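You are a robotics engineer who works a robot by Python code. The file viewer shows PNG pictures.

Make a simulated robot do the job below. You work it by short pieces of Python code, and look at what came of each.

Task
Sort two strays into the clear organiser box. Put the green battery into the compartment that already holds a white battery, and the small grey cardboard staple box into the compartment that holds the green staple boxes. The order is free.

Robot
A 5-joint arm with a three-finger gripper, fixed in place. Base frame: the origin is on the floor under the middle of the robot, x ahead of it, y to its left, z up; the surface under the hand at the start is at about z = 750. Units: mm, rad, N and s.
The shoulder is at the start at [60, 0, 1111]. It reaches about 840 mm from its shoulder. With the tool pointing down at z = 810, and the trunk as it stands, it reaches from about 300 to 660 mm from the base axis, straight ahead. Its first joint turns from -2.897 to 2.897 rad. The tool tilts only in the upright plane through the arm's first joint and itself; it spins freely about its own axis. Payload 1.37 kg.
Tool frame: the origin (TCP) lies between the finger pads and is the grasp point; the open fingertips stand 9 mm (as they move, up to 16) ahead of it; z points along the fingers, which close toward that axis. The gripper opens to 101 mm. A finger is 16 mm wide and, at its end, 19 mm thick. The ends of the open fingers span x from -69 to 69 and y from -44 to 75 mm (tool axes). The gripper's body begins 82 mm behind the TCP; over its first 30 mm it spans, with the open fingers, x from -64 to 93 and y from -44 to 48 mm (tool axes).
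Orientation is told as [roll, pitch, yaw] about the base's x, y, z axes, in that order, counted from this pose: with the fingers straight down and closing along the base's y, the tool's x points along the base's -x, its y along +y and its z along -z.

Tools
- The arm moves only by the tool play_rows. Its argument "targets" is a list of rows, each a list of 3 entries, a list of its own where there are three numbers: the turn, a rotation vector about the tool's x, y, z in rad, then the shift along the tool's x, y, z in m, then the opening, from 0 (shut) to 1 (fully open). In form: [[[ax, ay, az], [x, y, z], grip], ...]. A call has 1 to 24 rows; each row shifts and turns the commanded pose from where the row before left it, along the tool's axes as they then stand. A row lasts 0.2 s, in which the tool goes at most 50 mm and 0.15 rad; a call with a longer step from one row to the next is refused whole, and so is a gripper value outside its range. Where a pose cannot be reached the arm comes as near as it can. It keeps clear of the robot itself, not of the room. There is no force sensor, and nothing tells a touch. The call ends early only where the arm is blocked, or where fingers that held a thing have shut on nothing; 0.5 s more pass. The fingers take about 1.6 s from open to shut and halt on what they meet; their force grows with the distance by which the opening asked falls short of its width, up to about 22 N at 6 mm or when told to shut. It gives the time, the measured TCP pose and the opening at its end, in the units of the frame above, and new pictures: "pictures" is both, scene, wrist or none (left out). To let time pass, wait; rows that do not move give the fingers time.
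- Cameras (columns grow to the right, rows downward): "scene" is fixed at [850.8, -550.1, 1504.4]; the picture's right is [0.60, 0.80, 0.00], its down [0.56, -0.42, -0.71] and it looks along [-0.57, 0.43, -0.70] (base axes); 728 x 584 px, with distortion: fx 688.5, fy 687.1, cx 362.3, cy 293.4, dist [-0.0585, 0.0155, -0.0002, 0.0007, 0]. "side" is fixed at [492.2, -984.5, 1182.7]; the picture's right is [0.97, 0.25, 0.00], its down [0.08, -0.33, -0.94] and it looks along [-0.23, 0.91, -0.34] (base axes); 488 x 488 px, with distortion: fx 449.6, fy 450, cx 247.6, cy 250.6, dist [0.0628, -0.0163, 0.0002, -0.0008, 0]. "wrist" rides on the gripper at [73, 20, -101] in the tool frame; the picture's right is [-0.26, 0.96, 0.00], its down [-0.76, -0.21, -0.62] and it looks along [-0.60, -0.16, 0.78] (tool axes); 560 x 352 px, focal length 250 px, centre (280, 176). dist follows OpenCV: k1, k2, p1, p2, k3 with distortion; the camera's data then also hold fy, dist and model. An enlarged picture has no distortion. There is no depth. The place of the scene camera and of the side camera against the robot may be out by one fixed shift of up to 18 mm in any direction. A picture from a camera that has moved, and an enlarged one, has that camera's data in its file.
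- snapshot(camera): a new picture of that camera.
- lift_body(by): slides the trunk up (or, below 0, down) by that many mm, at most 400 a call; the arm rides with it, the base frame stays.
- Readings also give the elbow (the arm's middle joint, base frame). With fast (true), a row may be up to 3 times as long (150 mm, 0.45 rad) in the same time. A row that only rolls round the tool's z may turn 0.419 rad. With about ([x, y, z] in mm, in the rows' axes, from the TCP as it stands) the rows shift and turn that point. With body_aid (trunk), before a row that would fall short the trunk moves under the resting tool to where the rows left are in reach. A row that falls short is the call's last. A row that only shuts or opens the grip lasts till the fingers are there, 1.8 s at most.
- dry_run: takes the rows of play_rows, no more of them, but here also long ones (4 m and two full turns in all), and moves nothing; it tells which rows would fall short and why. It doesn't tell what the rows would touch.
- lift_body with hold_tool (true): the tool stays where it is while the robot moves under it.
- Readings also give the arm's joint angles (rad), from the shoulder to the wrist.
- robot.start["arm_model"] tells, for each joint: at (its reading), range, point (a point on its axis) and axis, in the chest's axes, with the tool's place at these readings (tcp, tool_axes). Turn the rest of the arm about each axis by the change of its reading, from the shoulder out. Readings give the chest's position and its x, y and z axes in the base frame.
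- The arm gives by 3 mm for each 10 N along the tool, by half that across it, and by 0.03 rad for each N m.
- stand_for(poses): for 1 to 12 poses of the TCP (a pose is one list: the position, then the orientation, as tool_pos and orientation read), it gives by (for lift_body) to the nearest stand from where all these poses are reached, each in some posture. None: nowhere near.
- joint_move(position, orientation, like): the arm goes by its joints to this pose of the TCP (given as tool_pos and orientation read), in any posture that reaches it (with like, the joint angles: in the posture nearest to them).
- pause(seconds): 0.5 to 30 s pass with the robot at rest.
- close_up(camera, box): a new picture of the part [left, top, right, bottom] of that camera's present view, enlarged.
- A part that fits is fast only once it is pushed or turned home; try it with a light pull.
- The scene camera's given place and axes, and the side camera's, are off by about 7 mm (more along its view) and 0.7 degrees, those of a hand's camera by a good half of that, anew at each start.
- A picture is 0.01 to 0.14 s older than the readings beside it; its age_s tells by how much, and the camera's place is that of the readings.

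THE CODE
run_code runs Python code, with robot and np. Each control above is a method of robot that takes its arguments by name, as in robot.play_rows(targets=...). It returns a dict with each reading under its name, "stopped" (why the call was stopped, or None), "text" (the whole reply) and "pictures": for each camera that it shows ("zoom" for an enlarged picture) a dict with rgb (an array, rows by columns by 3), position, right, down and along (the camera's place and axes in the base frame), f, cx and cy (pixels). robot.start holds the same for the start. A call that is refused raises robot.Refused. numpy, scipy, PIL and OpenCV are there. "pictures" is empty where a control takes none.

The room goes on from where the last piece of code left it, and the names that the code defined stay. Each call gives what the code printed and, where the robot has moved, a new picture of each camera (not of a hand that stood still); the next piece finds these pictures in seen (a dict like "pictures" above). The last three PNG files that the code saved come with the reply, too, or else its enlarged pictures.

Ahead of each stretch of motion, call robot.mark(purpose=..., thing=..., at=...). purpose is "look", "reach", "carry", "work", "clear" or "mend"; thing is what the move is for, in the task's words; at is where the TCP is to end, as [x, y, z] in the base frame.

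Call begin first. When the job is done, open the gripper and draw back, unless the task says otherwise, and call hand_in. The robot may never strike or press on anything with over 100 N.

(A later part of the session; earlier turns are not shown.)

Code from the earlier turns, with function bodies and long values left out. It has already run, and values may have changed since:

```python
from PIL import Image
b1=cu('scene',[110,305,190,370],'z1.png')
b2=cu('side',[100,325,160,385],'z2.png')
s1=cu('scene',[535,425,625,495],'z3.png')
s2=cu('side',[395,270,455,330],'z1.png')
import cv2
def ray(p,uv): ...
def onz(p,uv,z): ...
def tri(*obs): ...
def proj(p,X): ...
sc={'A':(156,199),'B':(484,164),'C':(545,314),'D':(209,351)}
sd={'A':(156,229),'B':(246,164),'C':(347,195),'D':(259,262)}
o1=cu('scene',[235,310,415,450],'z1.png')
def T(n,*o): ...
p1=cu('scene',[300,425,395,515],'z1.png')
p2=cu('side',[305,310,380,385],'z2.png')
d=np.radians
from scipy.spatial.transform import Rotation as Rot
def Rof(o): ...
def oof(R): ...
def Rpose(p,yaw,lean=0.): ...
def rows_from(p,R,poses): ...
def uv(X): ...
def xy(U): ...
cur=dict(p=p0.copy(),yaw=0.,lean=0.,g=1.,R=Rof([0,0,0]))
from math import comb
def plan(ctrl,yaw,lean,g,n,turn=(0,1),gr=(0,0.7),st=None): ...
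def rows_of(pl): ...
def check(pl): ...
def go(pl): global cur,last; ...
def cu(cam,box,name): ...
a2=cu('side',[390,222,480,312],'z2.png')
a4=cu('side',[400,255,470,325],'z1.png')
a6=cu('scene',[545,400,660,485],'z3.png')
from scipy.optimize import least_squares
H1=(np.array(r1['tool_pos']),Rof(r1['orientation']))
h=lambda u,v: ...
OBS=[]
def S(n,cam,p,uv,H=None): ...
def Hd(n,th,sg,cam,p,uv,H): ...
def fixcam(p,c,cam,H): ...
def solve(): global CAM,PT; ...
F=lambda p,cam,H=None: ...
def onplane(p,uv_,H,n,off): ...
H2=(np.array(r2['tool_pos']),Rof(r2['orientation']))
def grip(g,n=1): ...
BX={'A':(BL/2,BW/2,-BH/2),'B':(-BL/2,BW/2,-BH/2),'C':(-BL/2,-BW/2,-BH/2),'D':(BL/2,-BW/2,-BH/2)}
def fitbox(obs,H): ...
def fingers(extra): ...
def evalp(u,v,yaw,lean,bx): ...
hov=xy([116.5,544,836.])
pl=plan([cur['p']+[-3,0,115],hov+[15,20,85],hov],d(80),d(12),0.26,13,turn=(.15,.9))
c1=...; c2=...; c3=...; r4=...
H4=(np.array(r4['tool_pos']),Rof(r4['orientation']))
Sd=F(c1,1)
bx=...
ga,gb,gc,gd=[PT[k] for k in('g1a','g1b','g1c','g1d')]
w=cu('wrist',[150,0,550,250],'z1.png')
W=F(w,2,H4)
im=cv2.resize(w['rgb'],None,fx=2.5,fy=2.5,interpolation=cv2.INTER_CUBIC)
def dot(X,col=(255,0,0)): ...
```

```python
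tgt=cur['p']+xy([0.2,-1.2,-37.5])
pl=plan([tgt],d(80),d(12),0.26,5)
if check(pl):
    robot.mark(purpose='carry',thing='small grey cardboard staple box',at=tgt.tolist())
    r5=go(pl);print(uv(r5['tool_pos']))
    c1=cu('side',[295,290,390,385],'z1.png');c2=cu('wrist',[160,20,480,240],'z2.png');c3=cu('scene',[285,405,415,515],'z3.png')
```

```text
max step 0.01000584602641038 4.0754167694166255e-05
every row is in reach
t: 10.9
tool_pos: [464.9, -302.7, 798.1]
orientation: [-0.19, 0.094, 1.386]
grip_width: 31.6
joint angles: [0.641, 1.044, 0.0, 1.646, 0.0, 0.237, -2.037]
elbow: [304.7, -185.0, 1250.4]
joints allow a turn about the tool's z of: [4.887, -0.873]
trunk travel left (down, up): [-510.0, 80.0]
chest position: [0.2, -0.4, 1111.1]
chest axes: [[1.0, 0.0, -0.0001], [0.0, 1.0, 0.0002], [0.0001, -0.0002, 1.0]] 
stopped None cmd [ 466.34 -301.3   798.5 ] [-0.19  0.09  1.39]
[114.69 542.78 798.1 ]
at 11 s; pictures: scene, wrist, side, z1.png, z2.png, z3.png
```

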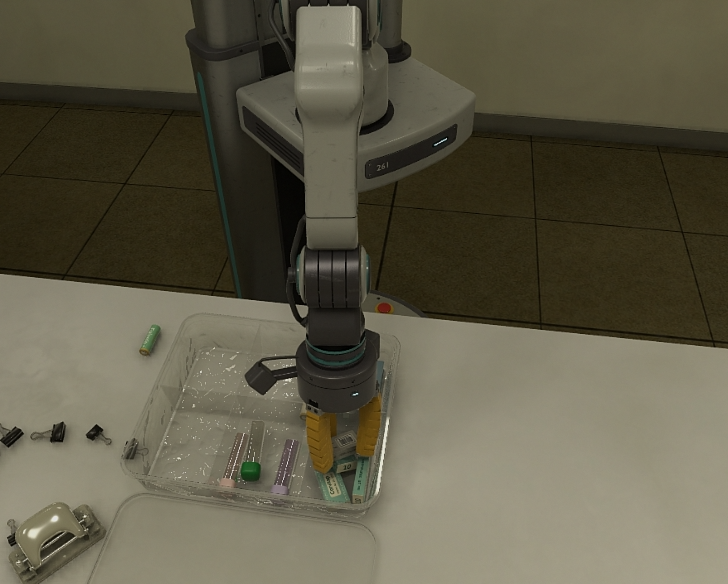

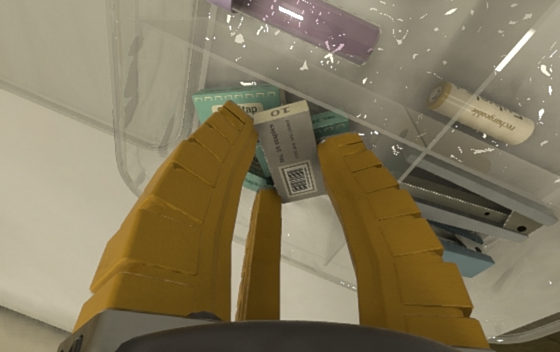

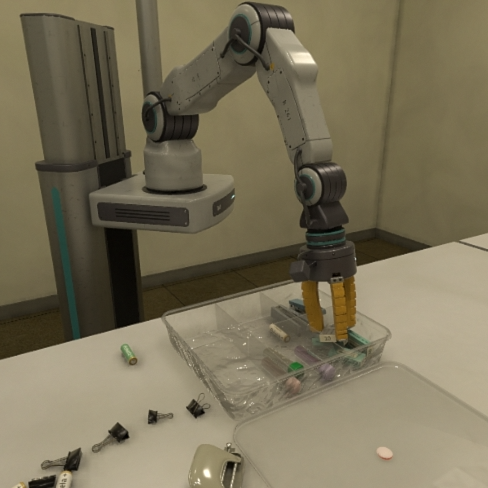

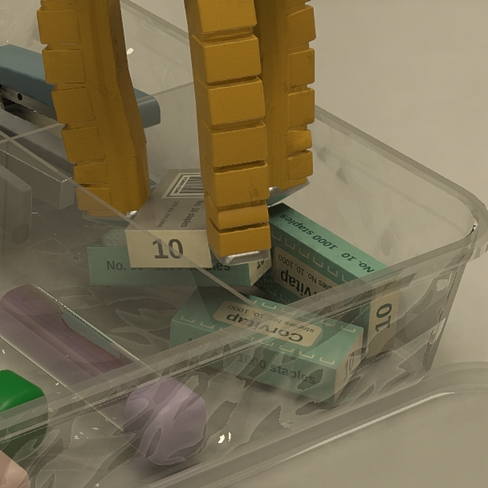

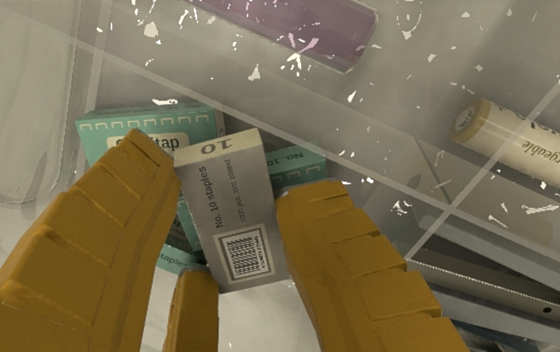

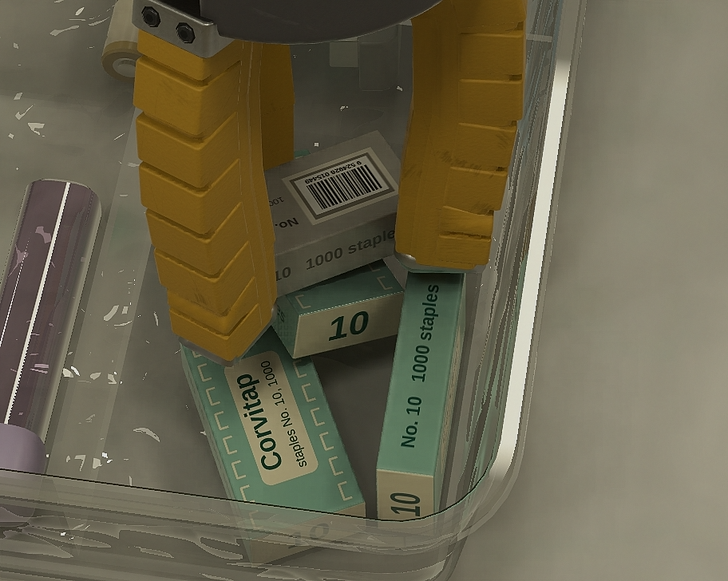

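```python
robot.mark(purpose='clear',thing='small grey cardboard staple box',at=cur['p'].tolist())
r6=grip(0.42)
c1=cu('side',[295,290,390,385],'z1.png');c2=cu('wrist',[160,20,480,240],'z2.png');c3=cu('scene',[285,405,415,515],'z3.png')
```

```text
t: 11.7
tool_pos: [464.8, -302.7, 798.1]
orientation: [-0.19, 0.094, 1.386]
grip_width: 42.5
joint angles: [0.641, 1.045, 0.0, 1.646, 0.0, 0.239, -2.037]
elbow: [304.7, -185.0, 1250.4]
joints allow a turn about the tool's z of: [4.887, -0.873]
trunk travel left (down, up): [-510.0, 80.0]
chest position: [0.2, -0.4, 1111.1]
chest axes: [[1.0, 0.0, -0.0001], [0.0, 1.0, 0.0002], [0.0001, -0.0002, 1.0]] 
stopped None cmd [ 466.34 -301.3   798.5 ] [-0.19  0.09  1.39]
at 12 s; pictures: scene, wrist, side, z1.png, z2.png, z3.png
```

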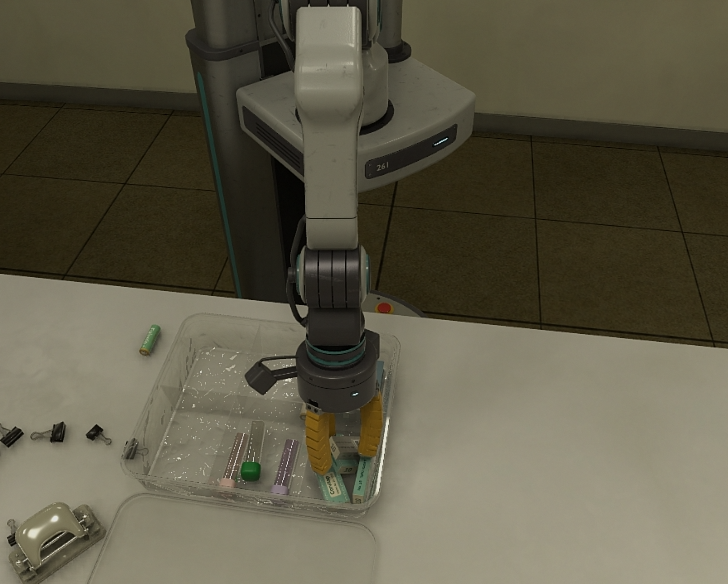

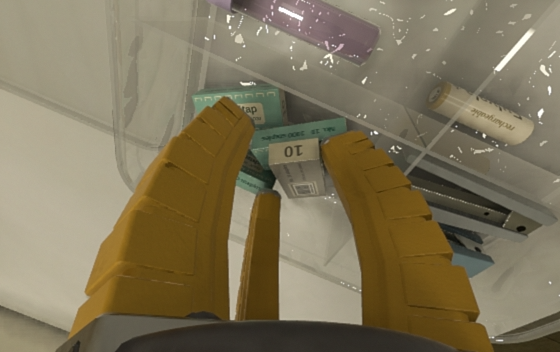

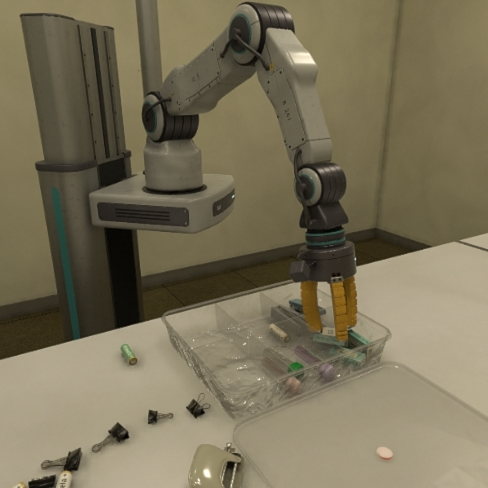

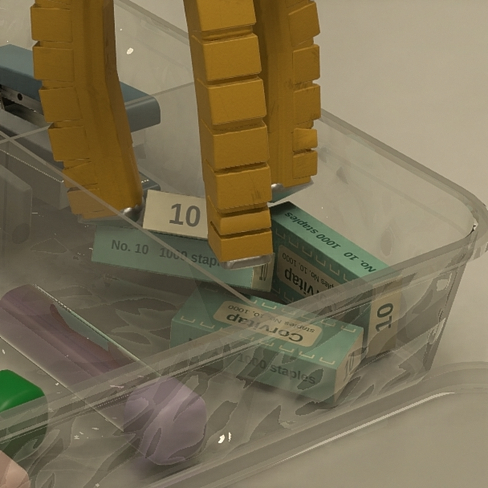

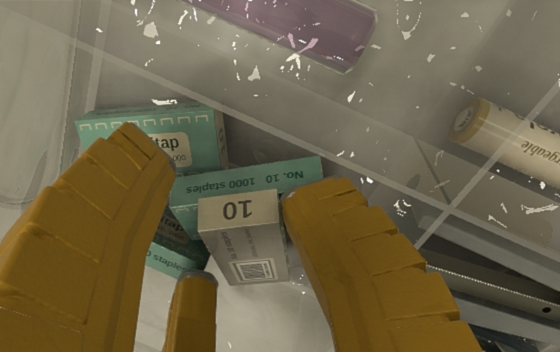

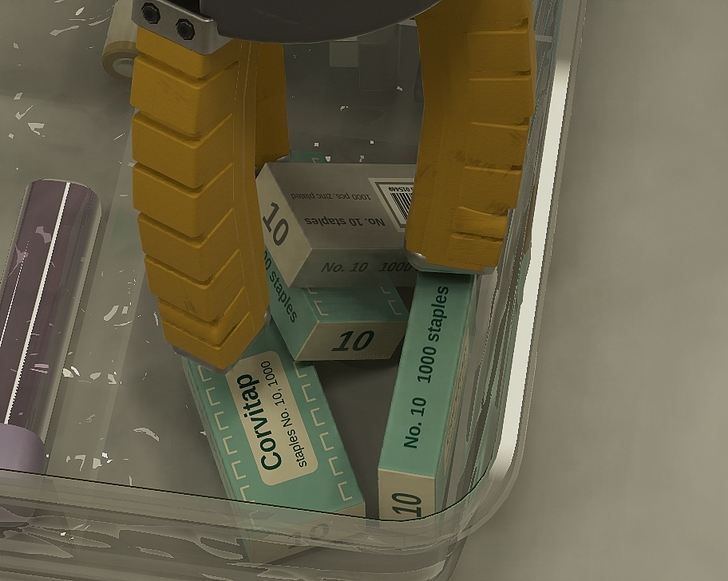

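```python
H6=(np.array(r6['tool_pos']),Rof(r6['orientation']))
W=F(c2,2,H6);Sd=F(c1,1);Sc=F(c3,0)
def world(x,H): return {k:H[0]+H[1]@(x[:3]+Rot.from_rotvec(x[3:]).apply(v)) for k,v in BX.items()}
gb_=fitbox([(W,'A',(279,222)),(W,'D',(197,231)),(W,'Ab',(275,189)),(W,'Db',(198,198)),(W,'B',(288,280)),(W,'C',(230,286)),(Sd,'A',(146,192)),(Sd,'Ab',(143,232)),(Sc,'A',(271,161)),(Sc,'D',(311,250)),(Sc,'Db',(290,286))],H6)
for k,v in world(gb_,H6).items():print(k,uv(v))
GL={'a':(-26.5,-13.4,6.5),'b':(-26.5,13.4,6.5),'c':(26.5,13.4,6.5),'d':(26.5,-13.4,6.5)}
for k in 'abcd':GL[k+'b']=(GL[k][0],GL[k][1],-6.5)
def fitg(obs):
    def res(x):
        r=[]
        for p,k,q in obs:
            v=x[:3]+Rot.from_rotvec(x[3:]).apply(GL[k]);r+=list((proj(p,v)-q)/p['f']*((v-p['position'])@p['along']))
        return r
    s=least_squares(res,[459,-297,772,0,0,0]);print(uv(s.x[:3]),'rms',np.sqrt(np.mean(s.fun**2)));return s.x
P1,P2=F(p1,0),F(p2,1)
G0=fitg([(P1,'a',(187,81)),(P1,'b',(311,54)),(P1,'c',(429,227)),(P1,'d',(301,257)),(P1,'db',(294,309)),(P2,'a',(48,182)),(P2,'b',(79,160)),(P2,'c',(276,159)),(P2,'d',(250,181)),(P2,'db',(252,232)),(P2,'ab',(50,231))])
G1=fitg([(Sc,'d',(317,322)),(Sc,'c',(407,322)),(Sc,'db',(295,361)),(Sc,'cb',(389,358)),(Sc,'b',(322,153)),(Sd,'ab',(92,261)),(Sd,'a',(96,224)),(Sd,'db',(250,288)),(W,'ab',(320,156))])
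print('g1 turned',np.degrees((Rot.from_rotvec(G1[3:])*Rot.from_rotvec(G0[3:]).inv()).magnitude()))
for k in GL:print(k,uv(G0[:3]+Rot.from_rotvec(G0[3:]).apply(GL[k])),uv(G1[:3]+Rot.from_rotvec(G1[3:]).apply(GL[k])))
```

```text
box in tool [-20.59   6.25  21.46] [-6.96 26.92  1.82] rms 0.8502833231610053
A [104.51 527.76 792.17]
B [144.05 506.33 764.31]
C [158.   529.1  766.59]
D [118.46 550.53 794.45]
Ab [ 99.27 532.05 781.42]
Bb [138.8  510.62 753.57]
Cb [152.76 533.39 755.85]
Db [113.22 554.82 783.7 ]
[113.33 536.94 771.26] rms 0.24250814175884972
[114.62 536.75 770.16] rms 0.5191448218077319
g1 turned 18.092828700749244
a [ 88.   520.51 774.78] [ 92.87 518.11 780.35]
b [109.97 506.96 767.56] [112.67 506.65 766.38]
c [139.9  548.92 779.89] [141.53 550.86 771.01]
d [117.94 562.47 787.1 ] [121.74 562.32 784.98]
ab [ 86.76 524.96 762.63] [ 87.71 522.64 769.31]
bb [108.73 511.41 755.41] [107.5  511.18 755.34]
cb [138.66 553.38 767.74] [136.37 555.39 759.98]
db [116.7  566.93 774.96] [116.57 566.85 773.94]
at 12 s; pictures: none, as the robot has not moved
```

```python
B1,B2=F(b1,0),F(b2,1)
e1=tri((B1,(312,424)),(B2,(269,296)))[0]
e2=onz(B1,(420,201),e1[2]);e2b=onz(B2,(198,184),e1[2])
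print(e1,e2,e2b,np.linalg.norm(e1-e2))
bc=(e1+e2)/2;ang=np.degrees(np.arctan2(*(e1-e2)[1::-1]));print(bc,uv(bc),ang)
yawb=d(ang+120);n3=np.array([np.cos(d(ang+90)),np.sin(d(ang+90)),0])
hov=bc-4.5*n3;hov[2]=822
up=plan([cur['p']+xy([-.5,-2.5,14]),cur['p']+xy([-1,-3,34])],cur['yaw'],cur['lean'],0.42,3)
pl=up+plan([up[-1]['p']+xy([-10,-5,45]),hov+[0,0,100],hov],yawb,0,0.40,12,turn=(.05,.85),gr=(.2,.7),st=up[-1])
for s in pl:s['g']=0.42
print(np.array([uv(s['p']) for s in pl]))
if check(pl):
    robot.mark(purpose='reach',thing='green battery',at=hov.tolist())
    r7=go(pl)
    c1=cu('side',[85,275,185,375],'z1.png');c2=cu('wrist',[160,20,480,240],'z2.png');c3=cu('scene',[285,405,415,515],'z3.png')
```

```text
[ 155.83 -419.06  757.78] [ 123.04 -385.03  757.78] [ 121.29 -384.72  757.78] 47.25915418309907
[ 139.43 -402.04  757.78] [-185.69  382.88  757.78] -46.060224494219085
[[ 116.38  541.4   808.11]
 [ 115.95  540.18  822.79]
 [ 115.7   539.8   832.5 ]
 [ 108.96  536.36  842.48]
 [  90.04  526.67  854.08]
 [  62.94  512.78  864.13]
 [  30.29  496.02  872.35]
 [  -5.97  477.41  878.38]
 [ -44.1   457.83  881.79]
 [ -82.34  438.19  882.  ]
 [-118.83  419.45  878.25]
 [-151.31  402.77  869.42]
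 [-176.26  389.96  854.19]
 [-188.47  383.68  834.54]
 [-190.19  382.8   822.  ]]
max step 0.042991649225055516 0.034254734167733926
every row is in reach
t: 15.7
tool_pos: [136.5, -406.6, 822.5]
orientation: [0.0, 0.0, 1.292]
grip_width: 42.5
joint angles: [1.384, 0.906, 0.0, 1.874, 0.0, 0.36, -2.674]
elbow: [113.7, -280.6, 1293.2]
joints allow a turn about the tool's z of: [5.585, -0.175]
trunk travel left (down, up): [-510.0, 80.0]
chest position: [0.3, -0.1, 1108.4]
chest axes: [[1.0, 0.0, 0.0009], [0.0, 1.0, 0.0006], [-0.0009, -0.0006, 1.0]] 
stopped None cmd [ 136.19 -405.16  822.  ] [0.   0.   1.29]
at 16 s; pictures: scene, wrist, side, z1.png, z2.png, z3.png
```

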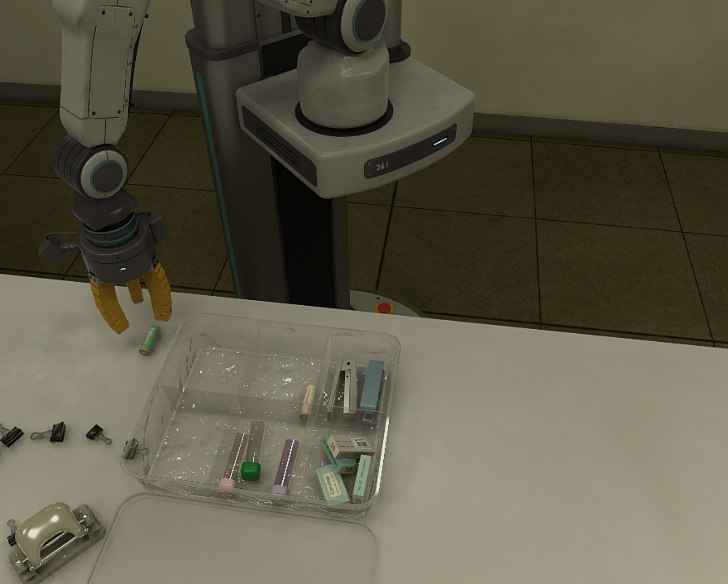

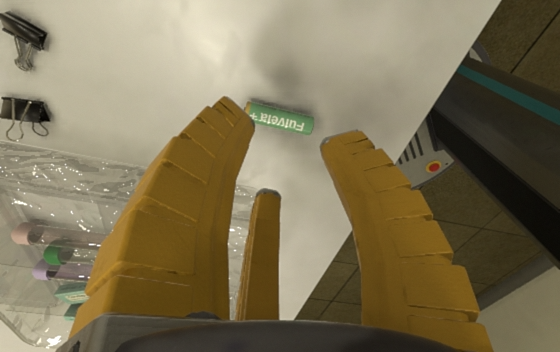

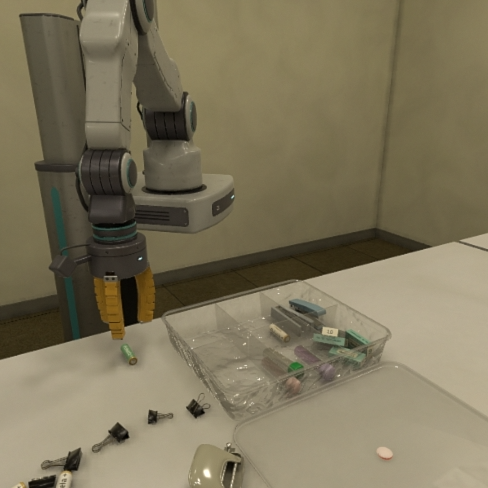

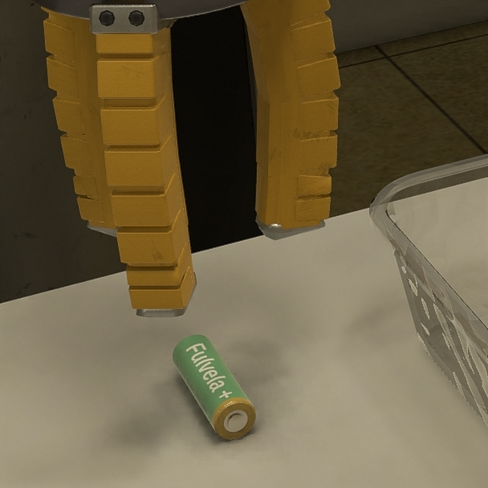

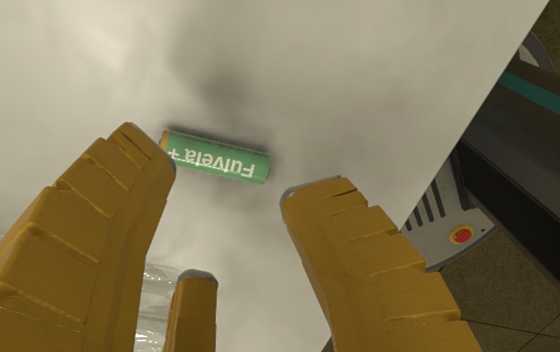

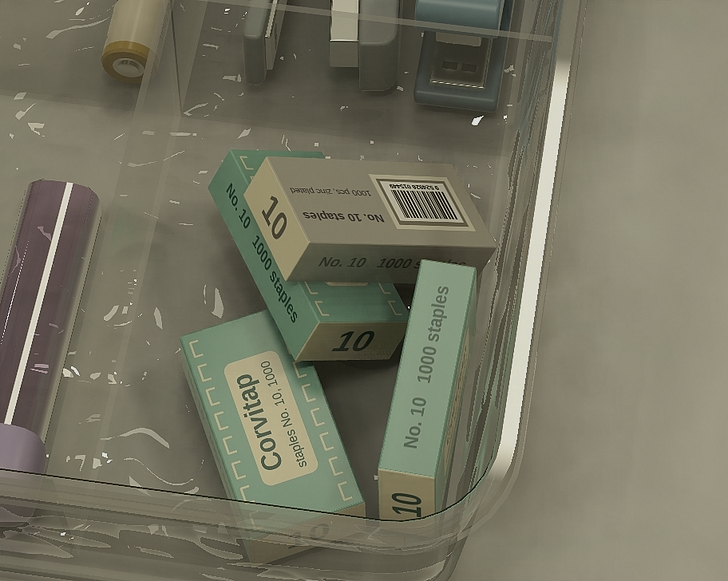

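```python
H7=(np.array(r7['tool_pos']),Rof(r7['orientation']))
pile_ref=c3
c4=cu('scene',[70,255,200,365],'z1.png');c5=cu('wrist',[230,80,350,156],'z2.png')
```

```text
at 16 s; pictures: z1.png, z2.png
```

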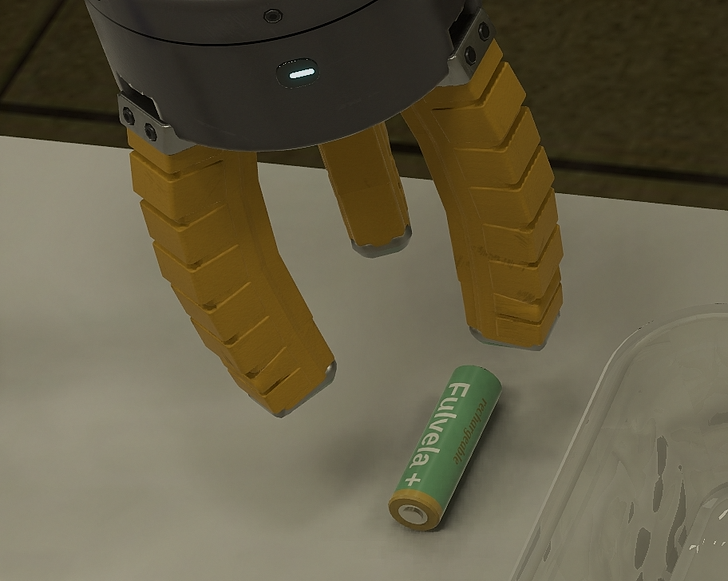

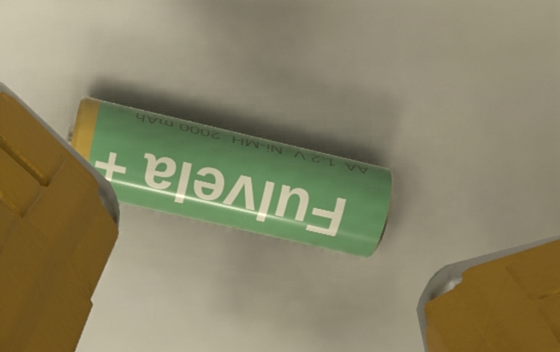

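```python
Hd('scr',-30,1,0,c4,(128,116),H7);Hd('scr',-30,-1,0,c4,(150,133),H7);Hd('scr',210,1,0,c4,(471,55),H7);Hd('scr',210,-1,0,c4,(485,31),H7);Hd('led',-90,0,0,c4,(302,73),H7)
Hd('scr',-30,1,1,c1,(107,18),H7);Hd('scr',-30,-1,1,c1,(136,19),H7)
S('plus',0,b1,(310,366));S('plus',1,b2,(251,251));S('plus',2,c5,(109,167),H7)
S('Fb',0,b1,(370,207));S('Fb',1,b2,(187,179));S('Fb',2,c5,(346,200),H7)
Hd('tip42',-30,1,1,c1,(130,307),H7);Hd('tip42',-30,-1,1,c1,(183,309),H7);Hd('tip42',-30,-1,0,c4,(276,415),H7);Hd('tip42',210,1,0,c4,(541,344),H7);Hd('tip42',210,-1,0,c4,(561,312),H7);Hd('tip42',210,1,1,c1,(329,218),H7)
Hd('tip42',90,-1,2,c2,(347,177),H7);Hd('tip42',-30,1,2,c2,(126,122),H7)
solve()
print(PT['tip42'],PT['tip63'],PT['scr'],PT['plus'],PT['Ab'])
B1,B2=F(b1,0),F(b2,1)
e1=tri((B1,(312,424)),(B2,(269,296)))[0]
e2=onz(B1,(420,201),e1[2]);e2b=onz(B2,(198,184),e1[2]);W=F(c5,2,H7);e2c=onz(W,(381,212),e1[2]);e1c=onz(W,(76,141),e1[2])
print(uv(e1),uv(e1c),uv(e2),uv(e2b),uv(e2c),'hand',uv(H7[0]))
print('dia',np.linalg.norm(onz(W,(240,129),e1[2])-onz(W,(218,227),e1[2])),97/B1['f']*np.linalg.norm(e1-B1['position']))
for n in ['d1b','d2b','lr','ll','white']:print(n,uv(PT[n]))
n3t=np.array([np.cos(d(210)),np.sin(d(210)),0]);t3=np.array([-n3t[1],n3t[0],0])
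for q,off in [((277,238),4),((325,225),7),((258,226),-6),((266,224),6)]:
    X=onplane(F(c1,1),q,H7,t3,off);print(q,X@n3t,X[2])
```

```text
rms 0.7554651334080302
[[-5.53  8.59 -5.57]
 [-1.99 -0.12 -8.2 ]
 [ 3.98  0.89  2.97]] [[-0.81 -0.18  0.39]
 [-0.24  0.16 -0.05]
 [ 0.42  0.03 -0.25]]
big 0 ('s', 'd1b') [0.78 2.  ]
big 1 ('s', 'd1b') [-1.48 -1.55]
big 1 ('h', 'scr', -30, -1) [ 0.73 -2.07]
big 0 ('h', 'scr', 210, 1) [-0.15  2.58]
big 0 ('h', 'scr', 210, -1) [0.07 2.63]
big 1 ('h', 'scr', 210, 1) [1.87 2.25]
big 1 ('h', 'scr', 210, -1) [1.88 2.53]
big 2 ('s', 'g1a') [-0.17 -2.13]
big 2 ('s', 'hB') [1.81 1.  ]
big 0 ('h', 'led', -90, 0) [-1.8   1.44]
big 1 ('h', 'tip42', -30, 1) [1.21 1.75]
big 0 ('h', 'tip42', 210, -1) [ 0.4  -3.59]
[43.45  7.52 10.85] [55.03  8.03  9.72] [ 45.81   4.4  -89.68] [ 150.49 -420.01  763.75] [612.9  -82.41 748.38]
[-189.63  409.21  756.34] [-189.74  409.26  756.34] [-189.46  361.2   756.34] [-189.82  361.    756.34] [-189.7   360.92  756.34] hand [-190.99  384.03  822.5 ]
dia 16.685885994046235 16.279865204890868
d1b [-23.56 374.28 802.27]
d2b [ 73.94 373.61 801.98]
lr [165.18 493.17 801.25]
ll [-123.02  493.96  802.97]
white [ 59.74 487.2  759.55]
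(277, 238) 26.99856586671457 14.972847371480213
(325, 225) 42.86037699735578 13.001755487581931
(258, 226) 23.59100072780464 14.246192652446439
(266, 224) 23.239910124423872 7.663402188809982
at 16 s; pictures: none, as the robot has not moved
```

```python
def scr(pa,a1_,a2_,pb,b1_,b2_): return (tri((F(pa,0),a1_),(F(pb,1),b1_))[0]+tri((F(pa,0),a2_),(F(pb,1),b2_))[0])/2
sA=scr(a6,h(440,188),h(521,258),a2,(281,92),(308,95))
top=np.mean([tri((F(s1,0),sc[k]),(F(s2,1),sd[k]))[0] for k in 'ABCD'],axis=0)
botz=np.mean([tri((F(s1,0),(138,247)),(F(a4,1),h(190,677)))[0][2],tri((F(s1,0),(192,394)),(F(a4,1),h(367,732)))[0][2]])
print('box top',top[2],'bottom',botz,'screws over table at the box grasp',sA[2]-(H1[0][2]-H2[0][2])-botz,'in tool',H1[1].T@(sA-H1[0]))
sB=scr(c4,(128,116),(150,133),c1,(107,18),(136,19))
print('screws over table now',sB[2]-(e1[2]-7.2),'in tool',H7[1].T@(sB-H7[0]))
for a,b in [((276,415),(183,309)),((541,344),(329,218))]:
    X,e=tri((F(c4,0),a),(F(c1,1),b));print(H7[1].T@(X-H7[0]),e,X[2]-(e1[2]-7.2))
for th,sg in [(-30,-1),(210,1)]:
    th=d(th);print(43.5*np.cos(th)-sg*7.8*np.sin(th),43.5*np.sin(th)+sg*7.8*np.cos(th))
bc=(e1+e2)/2;bt=H7[1].T@(bc-H7[0]);print('battery in tool',bt,bt@n3t,bt@t3)
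```

```text
box top 760.9277187555582 bottom 748.953412915986 screws over table at the box grasp 107.73853991755311 in tool [ 39.85 -22.7  -88.41]
screws over table now 163.09673963583566 in tool [ 39.27 -23.32 -89.73]
[ 33.77 -29.32  10.  ] [0.1, 0.1] 63.3629001061837
[-33.88 -29.28   9.91] [0.1, 0.1] 63.44909511316098
33.772105064623084 -28.50499814951862
-33.772105064623084 -28.504998149518624
battery in tool [-0.69 -1.73 66.16] 1.4646127787206533 1.1512972534226071
at 16 s; pictures: none, as the robot has not moved
```

```python
tgt=cur['p']+cur['R']@(-2.6*n3t+0.9*t3+np.array([0,0,54.8]))
pl=plan([tgt+[0,0,25],tgt],cur['yaw'],0,0.34,5)
if check(pl):
    robot.mark(purpose='reach',thing='green battery',at=tgt.tolist())
    r8=go(pl);print(uv(r8['tool_pos']))
    c1=cu('side',[85,290,175,380],'z1.png');c2=cu('wrist',[180,85,420,250],'z2.png');c4=cu('scene',[85,285,205,385],'z3.png')
```

```text
max step 0.01463735666400136 0.0
every row is in reach
t: 17.0
tool_pos: [135.8, -409.4, 768.4]
orientation: [0.001, -0.001, 1.292]
grip_width: 33.3
joint angles: [1.388, 1.054, 0.0, 1.813, 0.0, 0.276, -2.679]
elbow: [115.8, -305.8, 1247.2]
joints allow a turn about the tool's z of: [5.585, -0.175]
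trunk travel left (down, up): [-510.0, 80.0]
chest position: [0.4, -0.2, 1108.4]
chest axes: [[1.0, 0.0, 0.0008], [0.0, 1.0, 0.0007], [-0.0008, -0.0007, 1.0]] 
stopped None cmd [ 134.95 -407.62  767.2 ] [0.   0.   1.29]
[-193.46  385.51  768.4 ]
at 17 s; pictures: scene, wrist, side, z1.png, z2.png, z3.png
```

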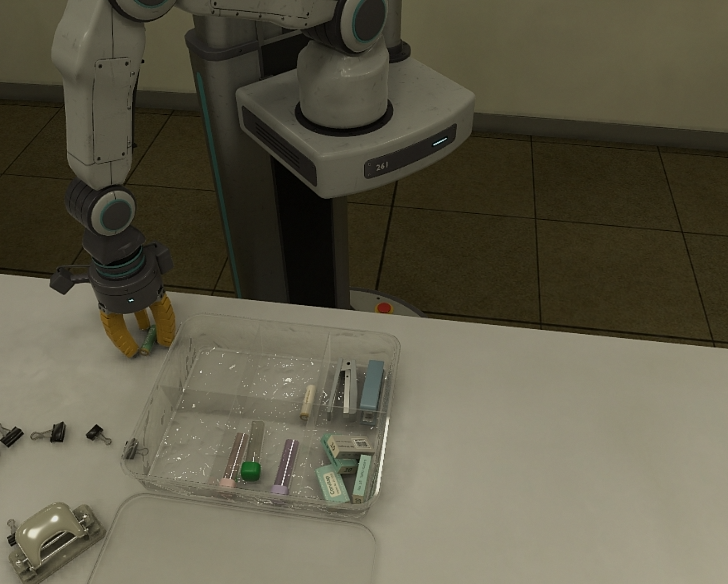

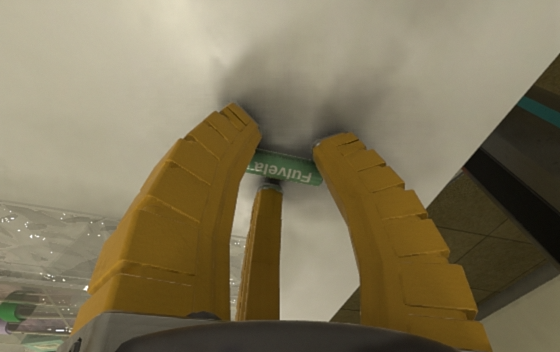

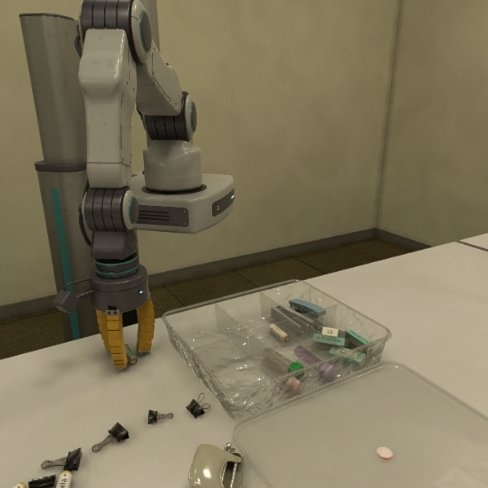

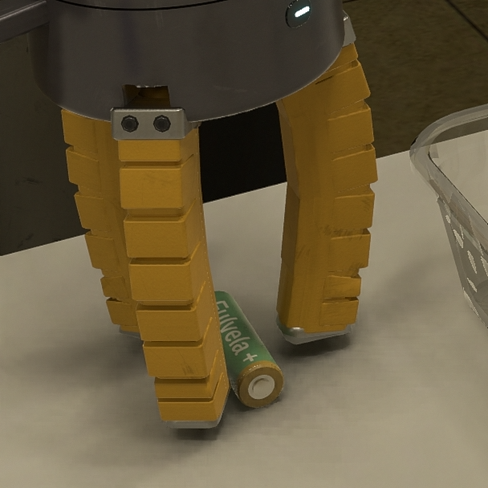

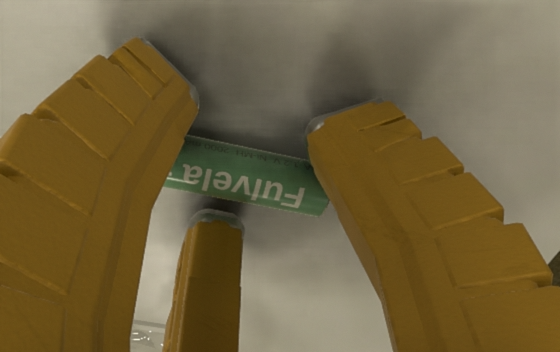

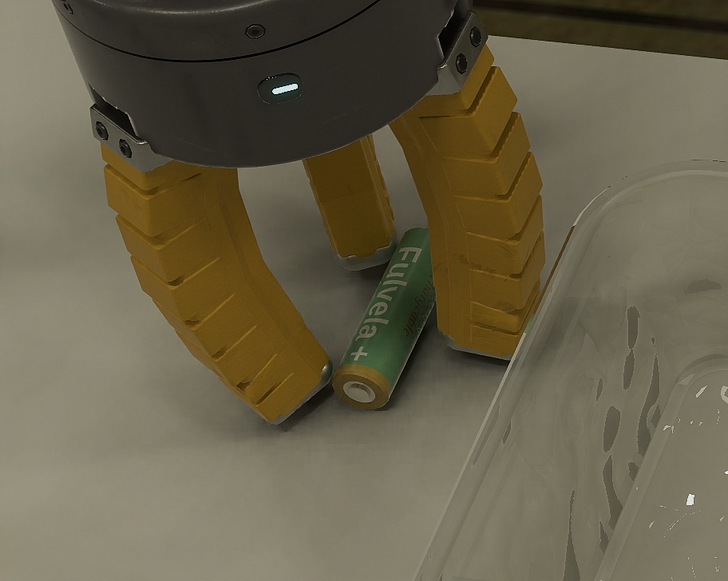

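```python
H8=(np.array(r8['tool_pos']),Rof(r8['orientation']));tz=e1[2]-7.2
print('screws',scr(c4,(101,130),(125,148),c1,(129,123),(162,123))[2]-tz)
for a,b in [((270,422),(215,421))]:
    X,e=tri((F(c4,0),a),(F(c1,1),b));print(H8[1].T@(X-H8[0]),e,X[2]-tz)
for q,off in [((294,344),4),((350,332),7),((279,333),-3),((286,328),6)]:
    X=onplane(F(c1,1),q,H8,t3,off);print(q,X@n3t,H8[0][2]-X[2]-tz)
c6=cu('side',[105,335,165,385],'z1.png');Image.fromarray(c6['rgb']).resize((976,976),Image.LANCZOS).save('z1.png')
```

```text
screws 109.40390150130213
[ 30.   -26.14  10.14] [0.4, 0.4] 9.063874017936541
(294, 344) 20.273886133157003 5.827184528435055
(350, 332) 37.135326606719296 6.364420284895459
(279, 333) 17.759171954524813 6.680129088221406
(286, 328) 17.82369721685536 13.425000617659975
at 17 s; pictures: z1.png
```

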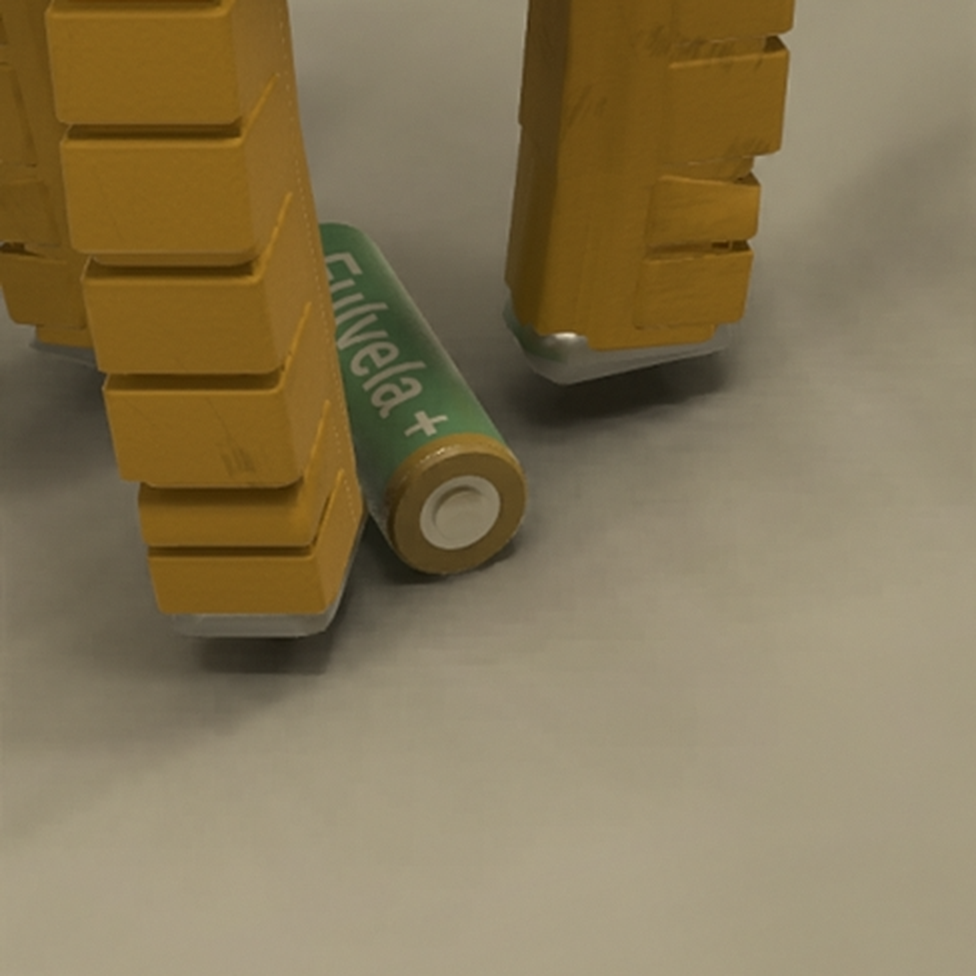

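```python
tgt=cur['p']+[0,0,-4.2]
robot.mark(purpose='reach',thing='green battery',at=tgt.tolist())
r9=go([dict(cur,p=tgt),dict(cur,p=tgt,g=0.0)])
c6=cu('side',[105,335,165,385],'z1.png');c2=cu('wrist',[180,85,420,250],'z2.png');c4=cu('scene',[85,285,205,385],'z3.png')
```

```text
t: 18.1
tool_pos: [135.2, -408.5, 767.0]
orientation: [0.001, -0.001, 1.292]
grip_width: 16.3
joint angles: [1.388, 1.059, 0.0, 1.813, 0.0, 0.271, -2.679]
elbow: [117.6, -306.1, 1246.8]
joints allow a turn about the tool's z of: [5.585, -0.175]
trunk travel left (down, up): [-510.0, 80.0]
chest position: [0.4, 0.4, 1108.4]
chest axes: [[1.0, 0.0001, 0.0008], [-0.0001, 1.0, 0.0002], [-0.0008, -0.0002, 1.0]] 
stopped None cmd [ 134.95 -407.62  763.  ] [0.   0.   1.29]
at 18 s; pictures: scene, wrist, side, z1.png, z2.png, z3.png
```

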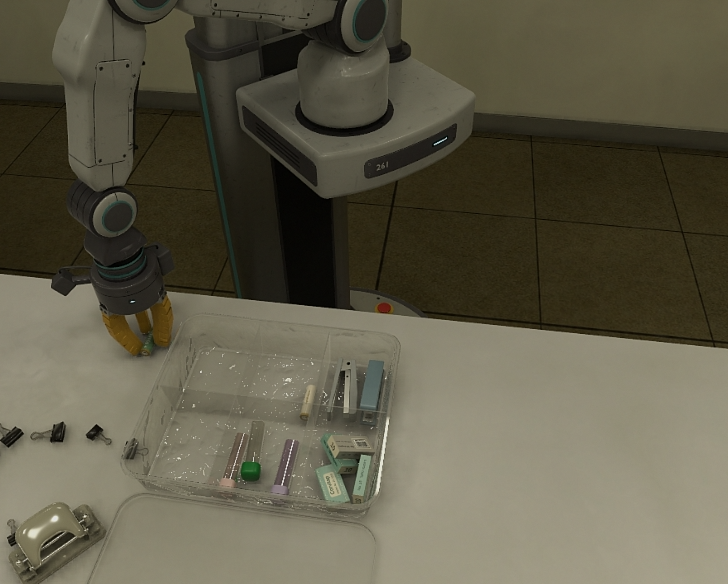

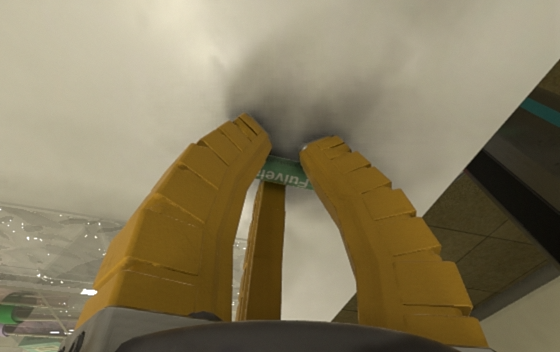

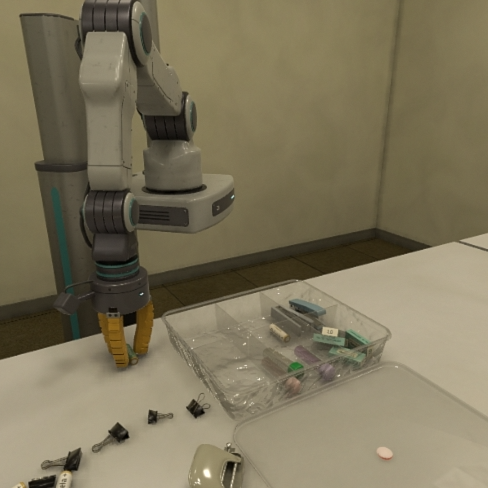

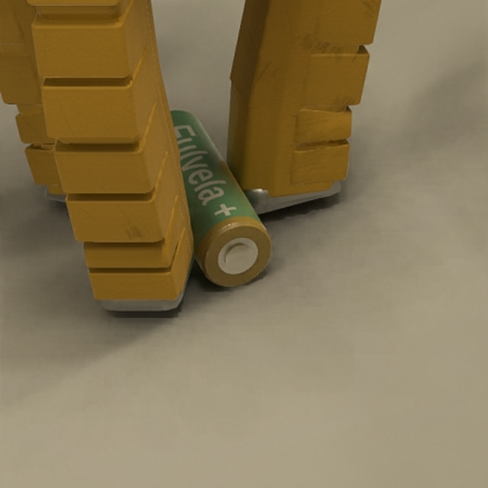

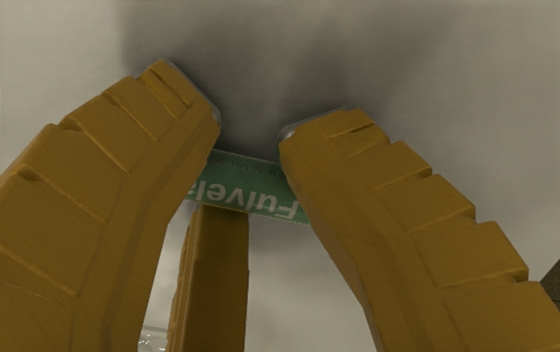

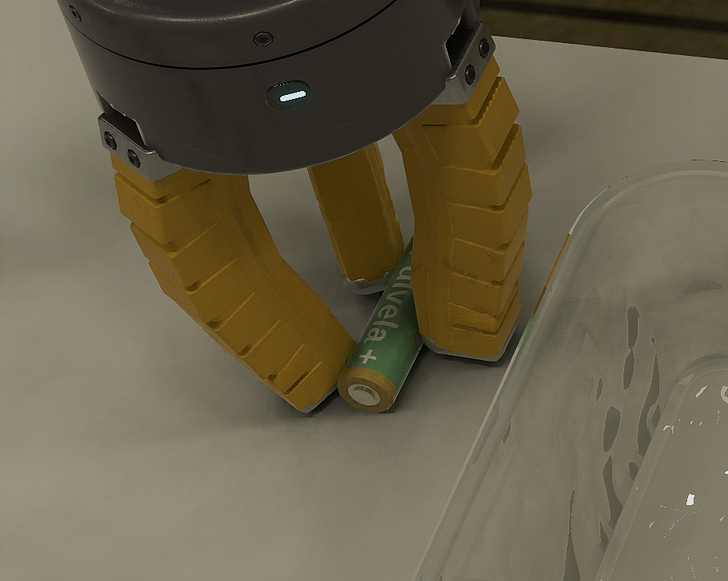

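```python
H9=(np.array(r9['tool_pos']),Rof(r9['orientation']))
tgt=cur['p']+[0,0,32]
robot.mark(purpose='carry',thing='green battery',at=tgt.tolist())
r10=go(plan([tgt],cur['yaw'],0,0.0,3))
c6=cu('side',[100,315,165,380],'z1.png');c2=cu('wrist',[180,85,420,250],'z2.png');c4=cu('scene',[85,275,205,375],'z3.png')
```

```text
t: 19.0
tool_pos: [133.8, -408.0, 796.0]
orientation: [0.001, -0.003, 1.292]
grip_width: 14.0
joint angles: [1.388, 0.981, 0.0, 1.843, 0.0, 0.321, -2.679]
elbow: [114.0, -296.2, 1270.0]
joints allow a turn about the tool's z of: [5.585, -0.175]
trunk travel left (down, up): [-510.0, 80.0]
chest position: [0.3, -0.1, 1108.3]
chest axes: [[1.0, 0.0, 0.0009], [0.0, 1.0, 0.0006], [-0.0009, -0.0006, 1.0]] 
stopped None cmd [ 134.95 -407.62  795.  ] [0.   0.   1.29]
at 19 s; pictures: scene, wrist, side, z1.png, z2.png, z3.png
```

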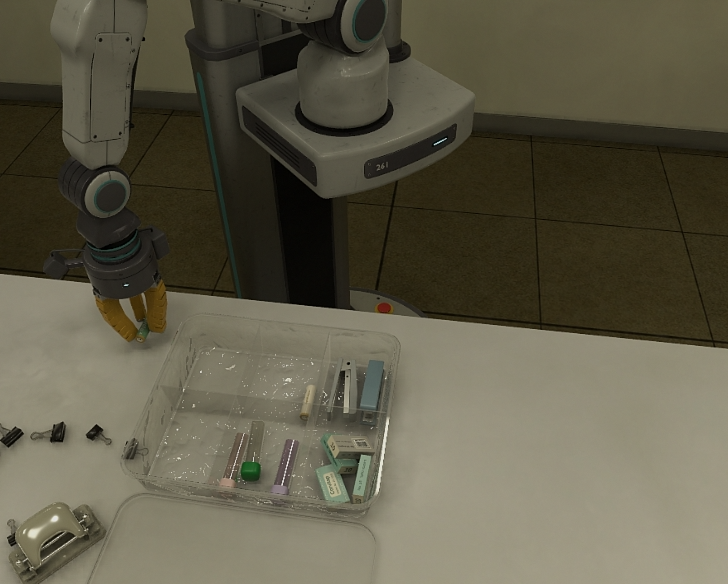

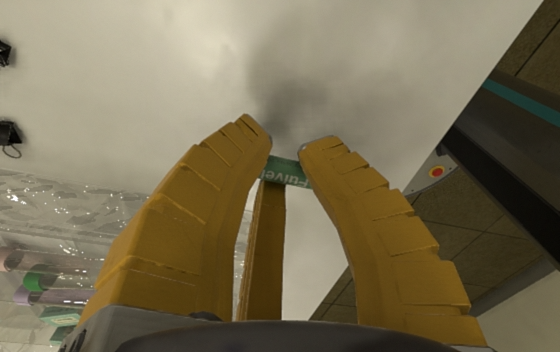

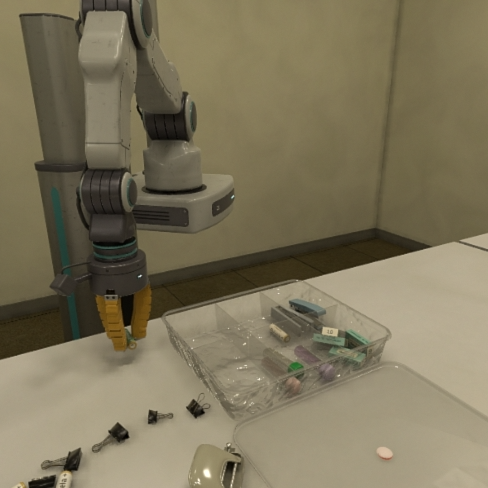

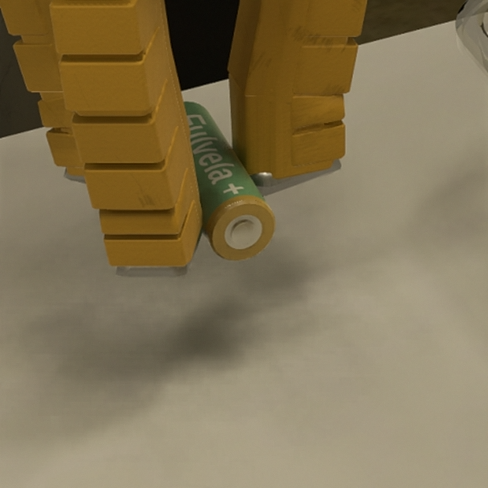

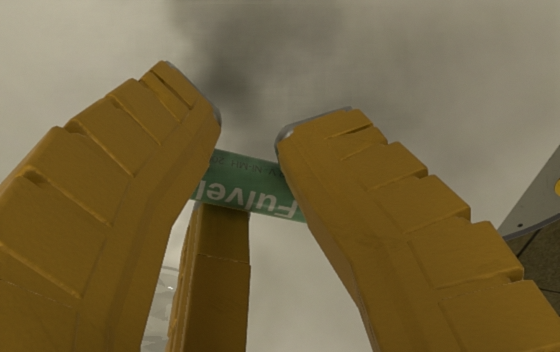

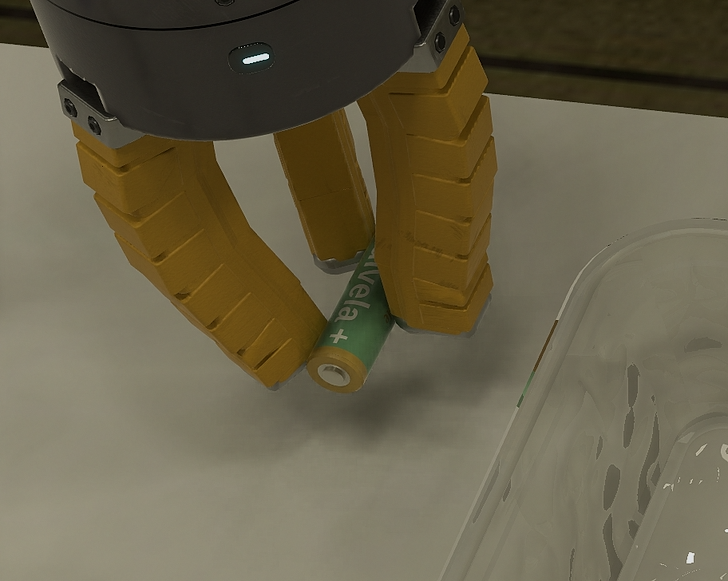

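```python
def bez(C,n=300):
    C=np.array(C,float);m=len(C)-1;ts=np.linspace(0,1,n)
    return sum(comb(m,i)*(ts**i*(1-ts)**(m-i))[:,None]*C[i] for i in range(m+1))
def along(B,n,yaw,gfun):
    L=np.r_[0,np.cumsum(np.linalg.norm(np.diff(B,axis=0),axis=1))]
    w=np.sin(np.pi*(np.arange(n)+.5)/n)**.8;out=[]
    for s in np.cumsum(w)/w.sum():
        q=np.array([np.interp(s*L[-1],L,B[:,k]) for k in range(3)]);y=cur['yaw']+min(1,s/.7)*(yaw-cur['yaw'])
        out.append(dict(p=q,yaw=y,lean=0.,g=gfun(q),R=Rpose(q,y,0)))
    return out
end=xy([16.5,426.5,770.3]);top_=end.copy();top_[2]=824
B=np.r_[bez([cur['p'],cur['p']+[0,0,85],top_+[0,0,60],top_]),bez([top_,end])[1:]]
pl=along(B,18,d(75),lambda q:0.)
print(np.array([uv(s['p']) for s in pl]))
if check(pl):
    robot.mark(purpose='carry',thing='green battery',at=end.tolist())
    r11=go(pl);print(uv(r11['tool_pos']))
    c1=cu('side',[205,275,305,375],'z1.png');c2=cu('wrist',[120,40,480,280],'z2.png');c4=cu('scene',[220,325,350,440],'z3.png')
```

```text
[[-192.67  383.68  798.67]
 [-191.25  383.97  807.3 ]
 [-186.31  384.98  819.21]
 [-176.09  387.07  832.01]
 [-160.62  390.24  843.53]
 [-141.03  394.25  852.72]
 [-118.56  398.85  859.34]
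 [ -94.25  403.83  863.31]
 [ -69.05  408.99  864.58]
 [ -43.87  414.14  862.94]
 [ -19.77  419.07  857.89]
 [   1.54  423.44  848.22]
 [  15.26  426.25  831.73]
 [  16.5   426.5   812.28]
 [  16.5   426.5   795.71]
 [  16.5   426.5   782.74]
 [  16.5   426.5   773.97]
 [  16.5   426.5   770.3 ]]
max step 0.025755754113110617 0.0021501504877885973
every row is in reach
t: 23.4
tool_pos: [313.4, -291.2, 770.7]
orientation: [-0.001, -0.001, 1.309]
grip_width: 14.0
joint angles: [0.853, 1.014, 0.0, 1.953, 0.0, 0.173, -2.162]
elbow: [257.9, -228.1, 1259.1]
joints allow a turn about the tool's z of: [5.061, -0.698]
trunk travel left (down, up): [-510.0, 80.0]
chest position: [0.7, -0.1, 1110.5]
chest axes: [[1.0, 0.0, 0.0002], [0.0, 1.0, 0.0003], [-0.0002, -0.0003, 1.0]] 
stopped None cmd [ 313.25 -289.91  770.3 ] [0.   0.   1.31]
[ 15.7  427.52 770.7 ]
at 23 s; pictures: scene, wrist, side, z1.png, z2.png, z3.png
```

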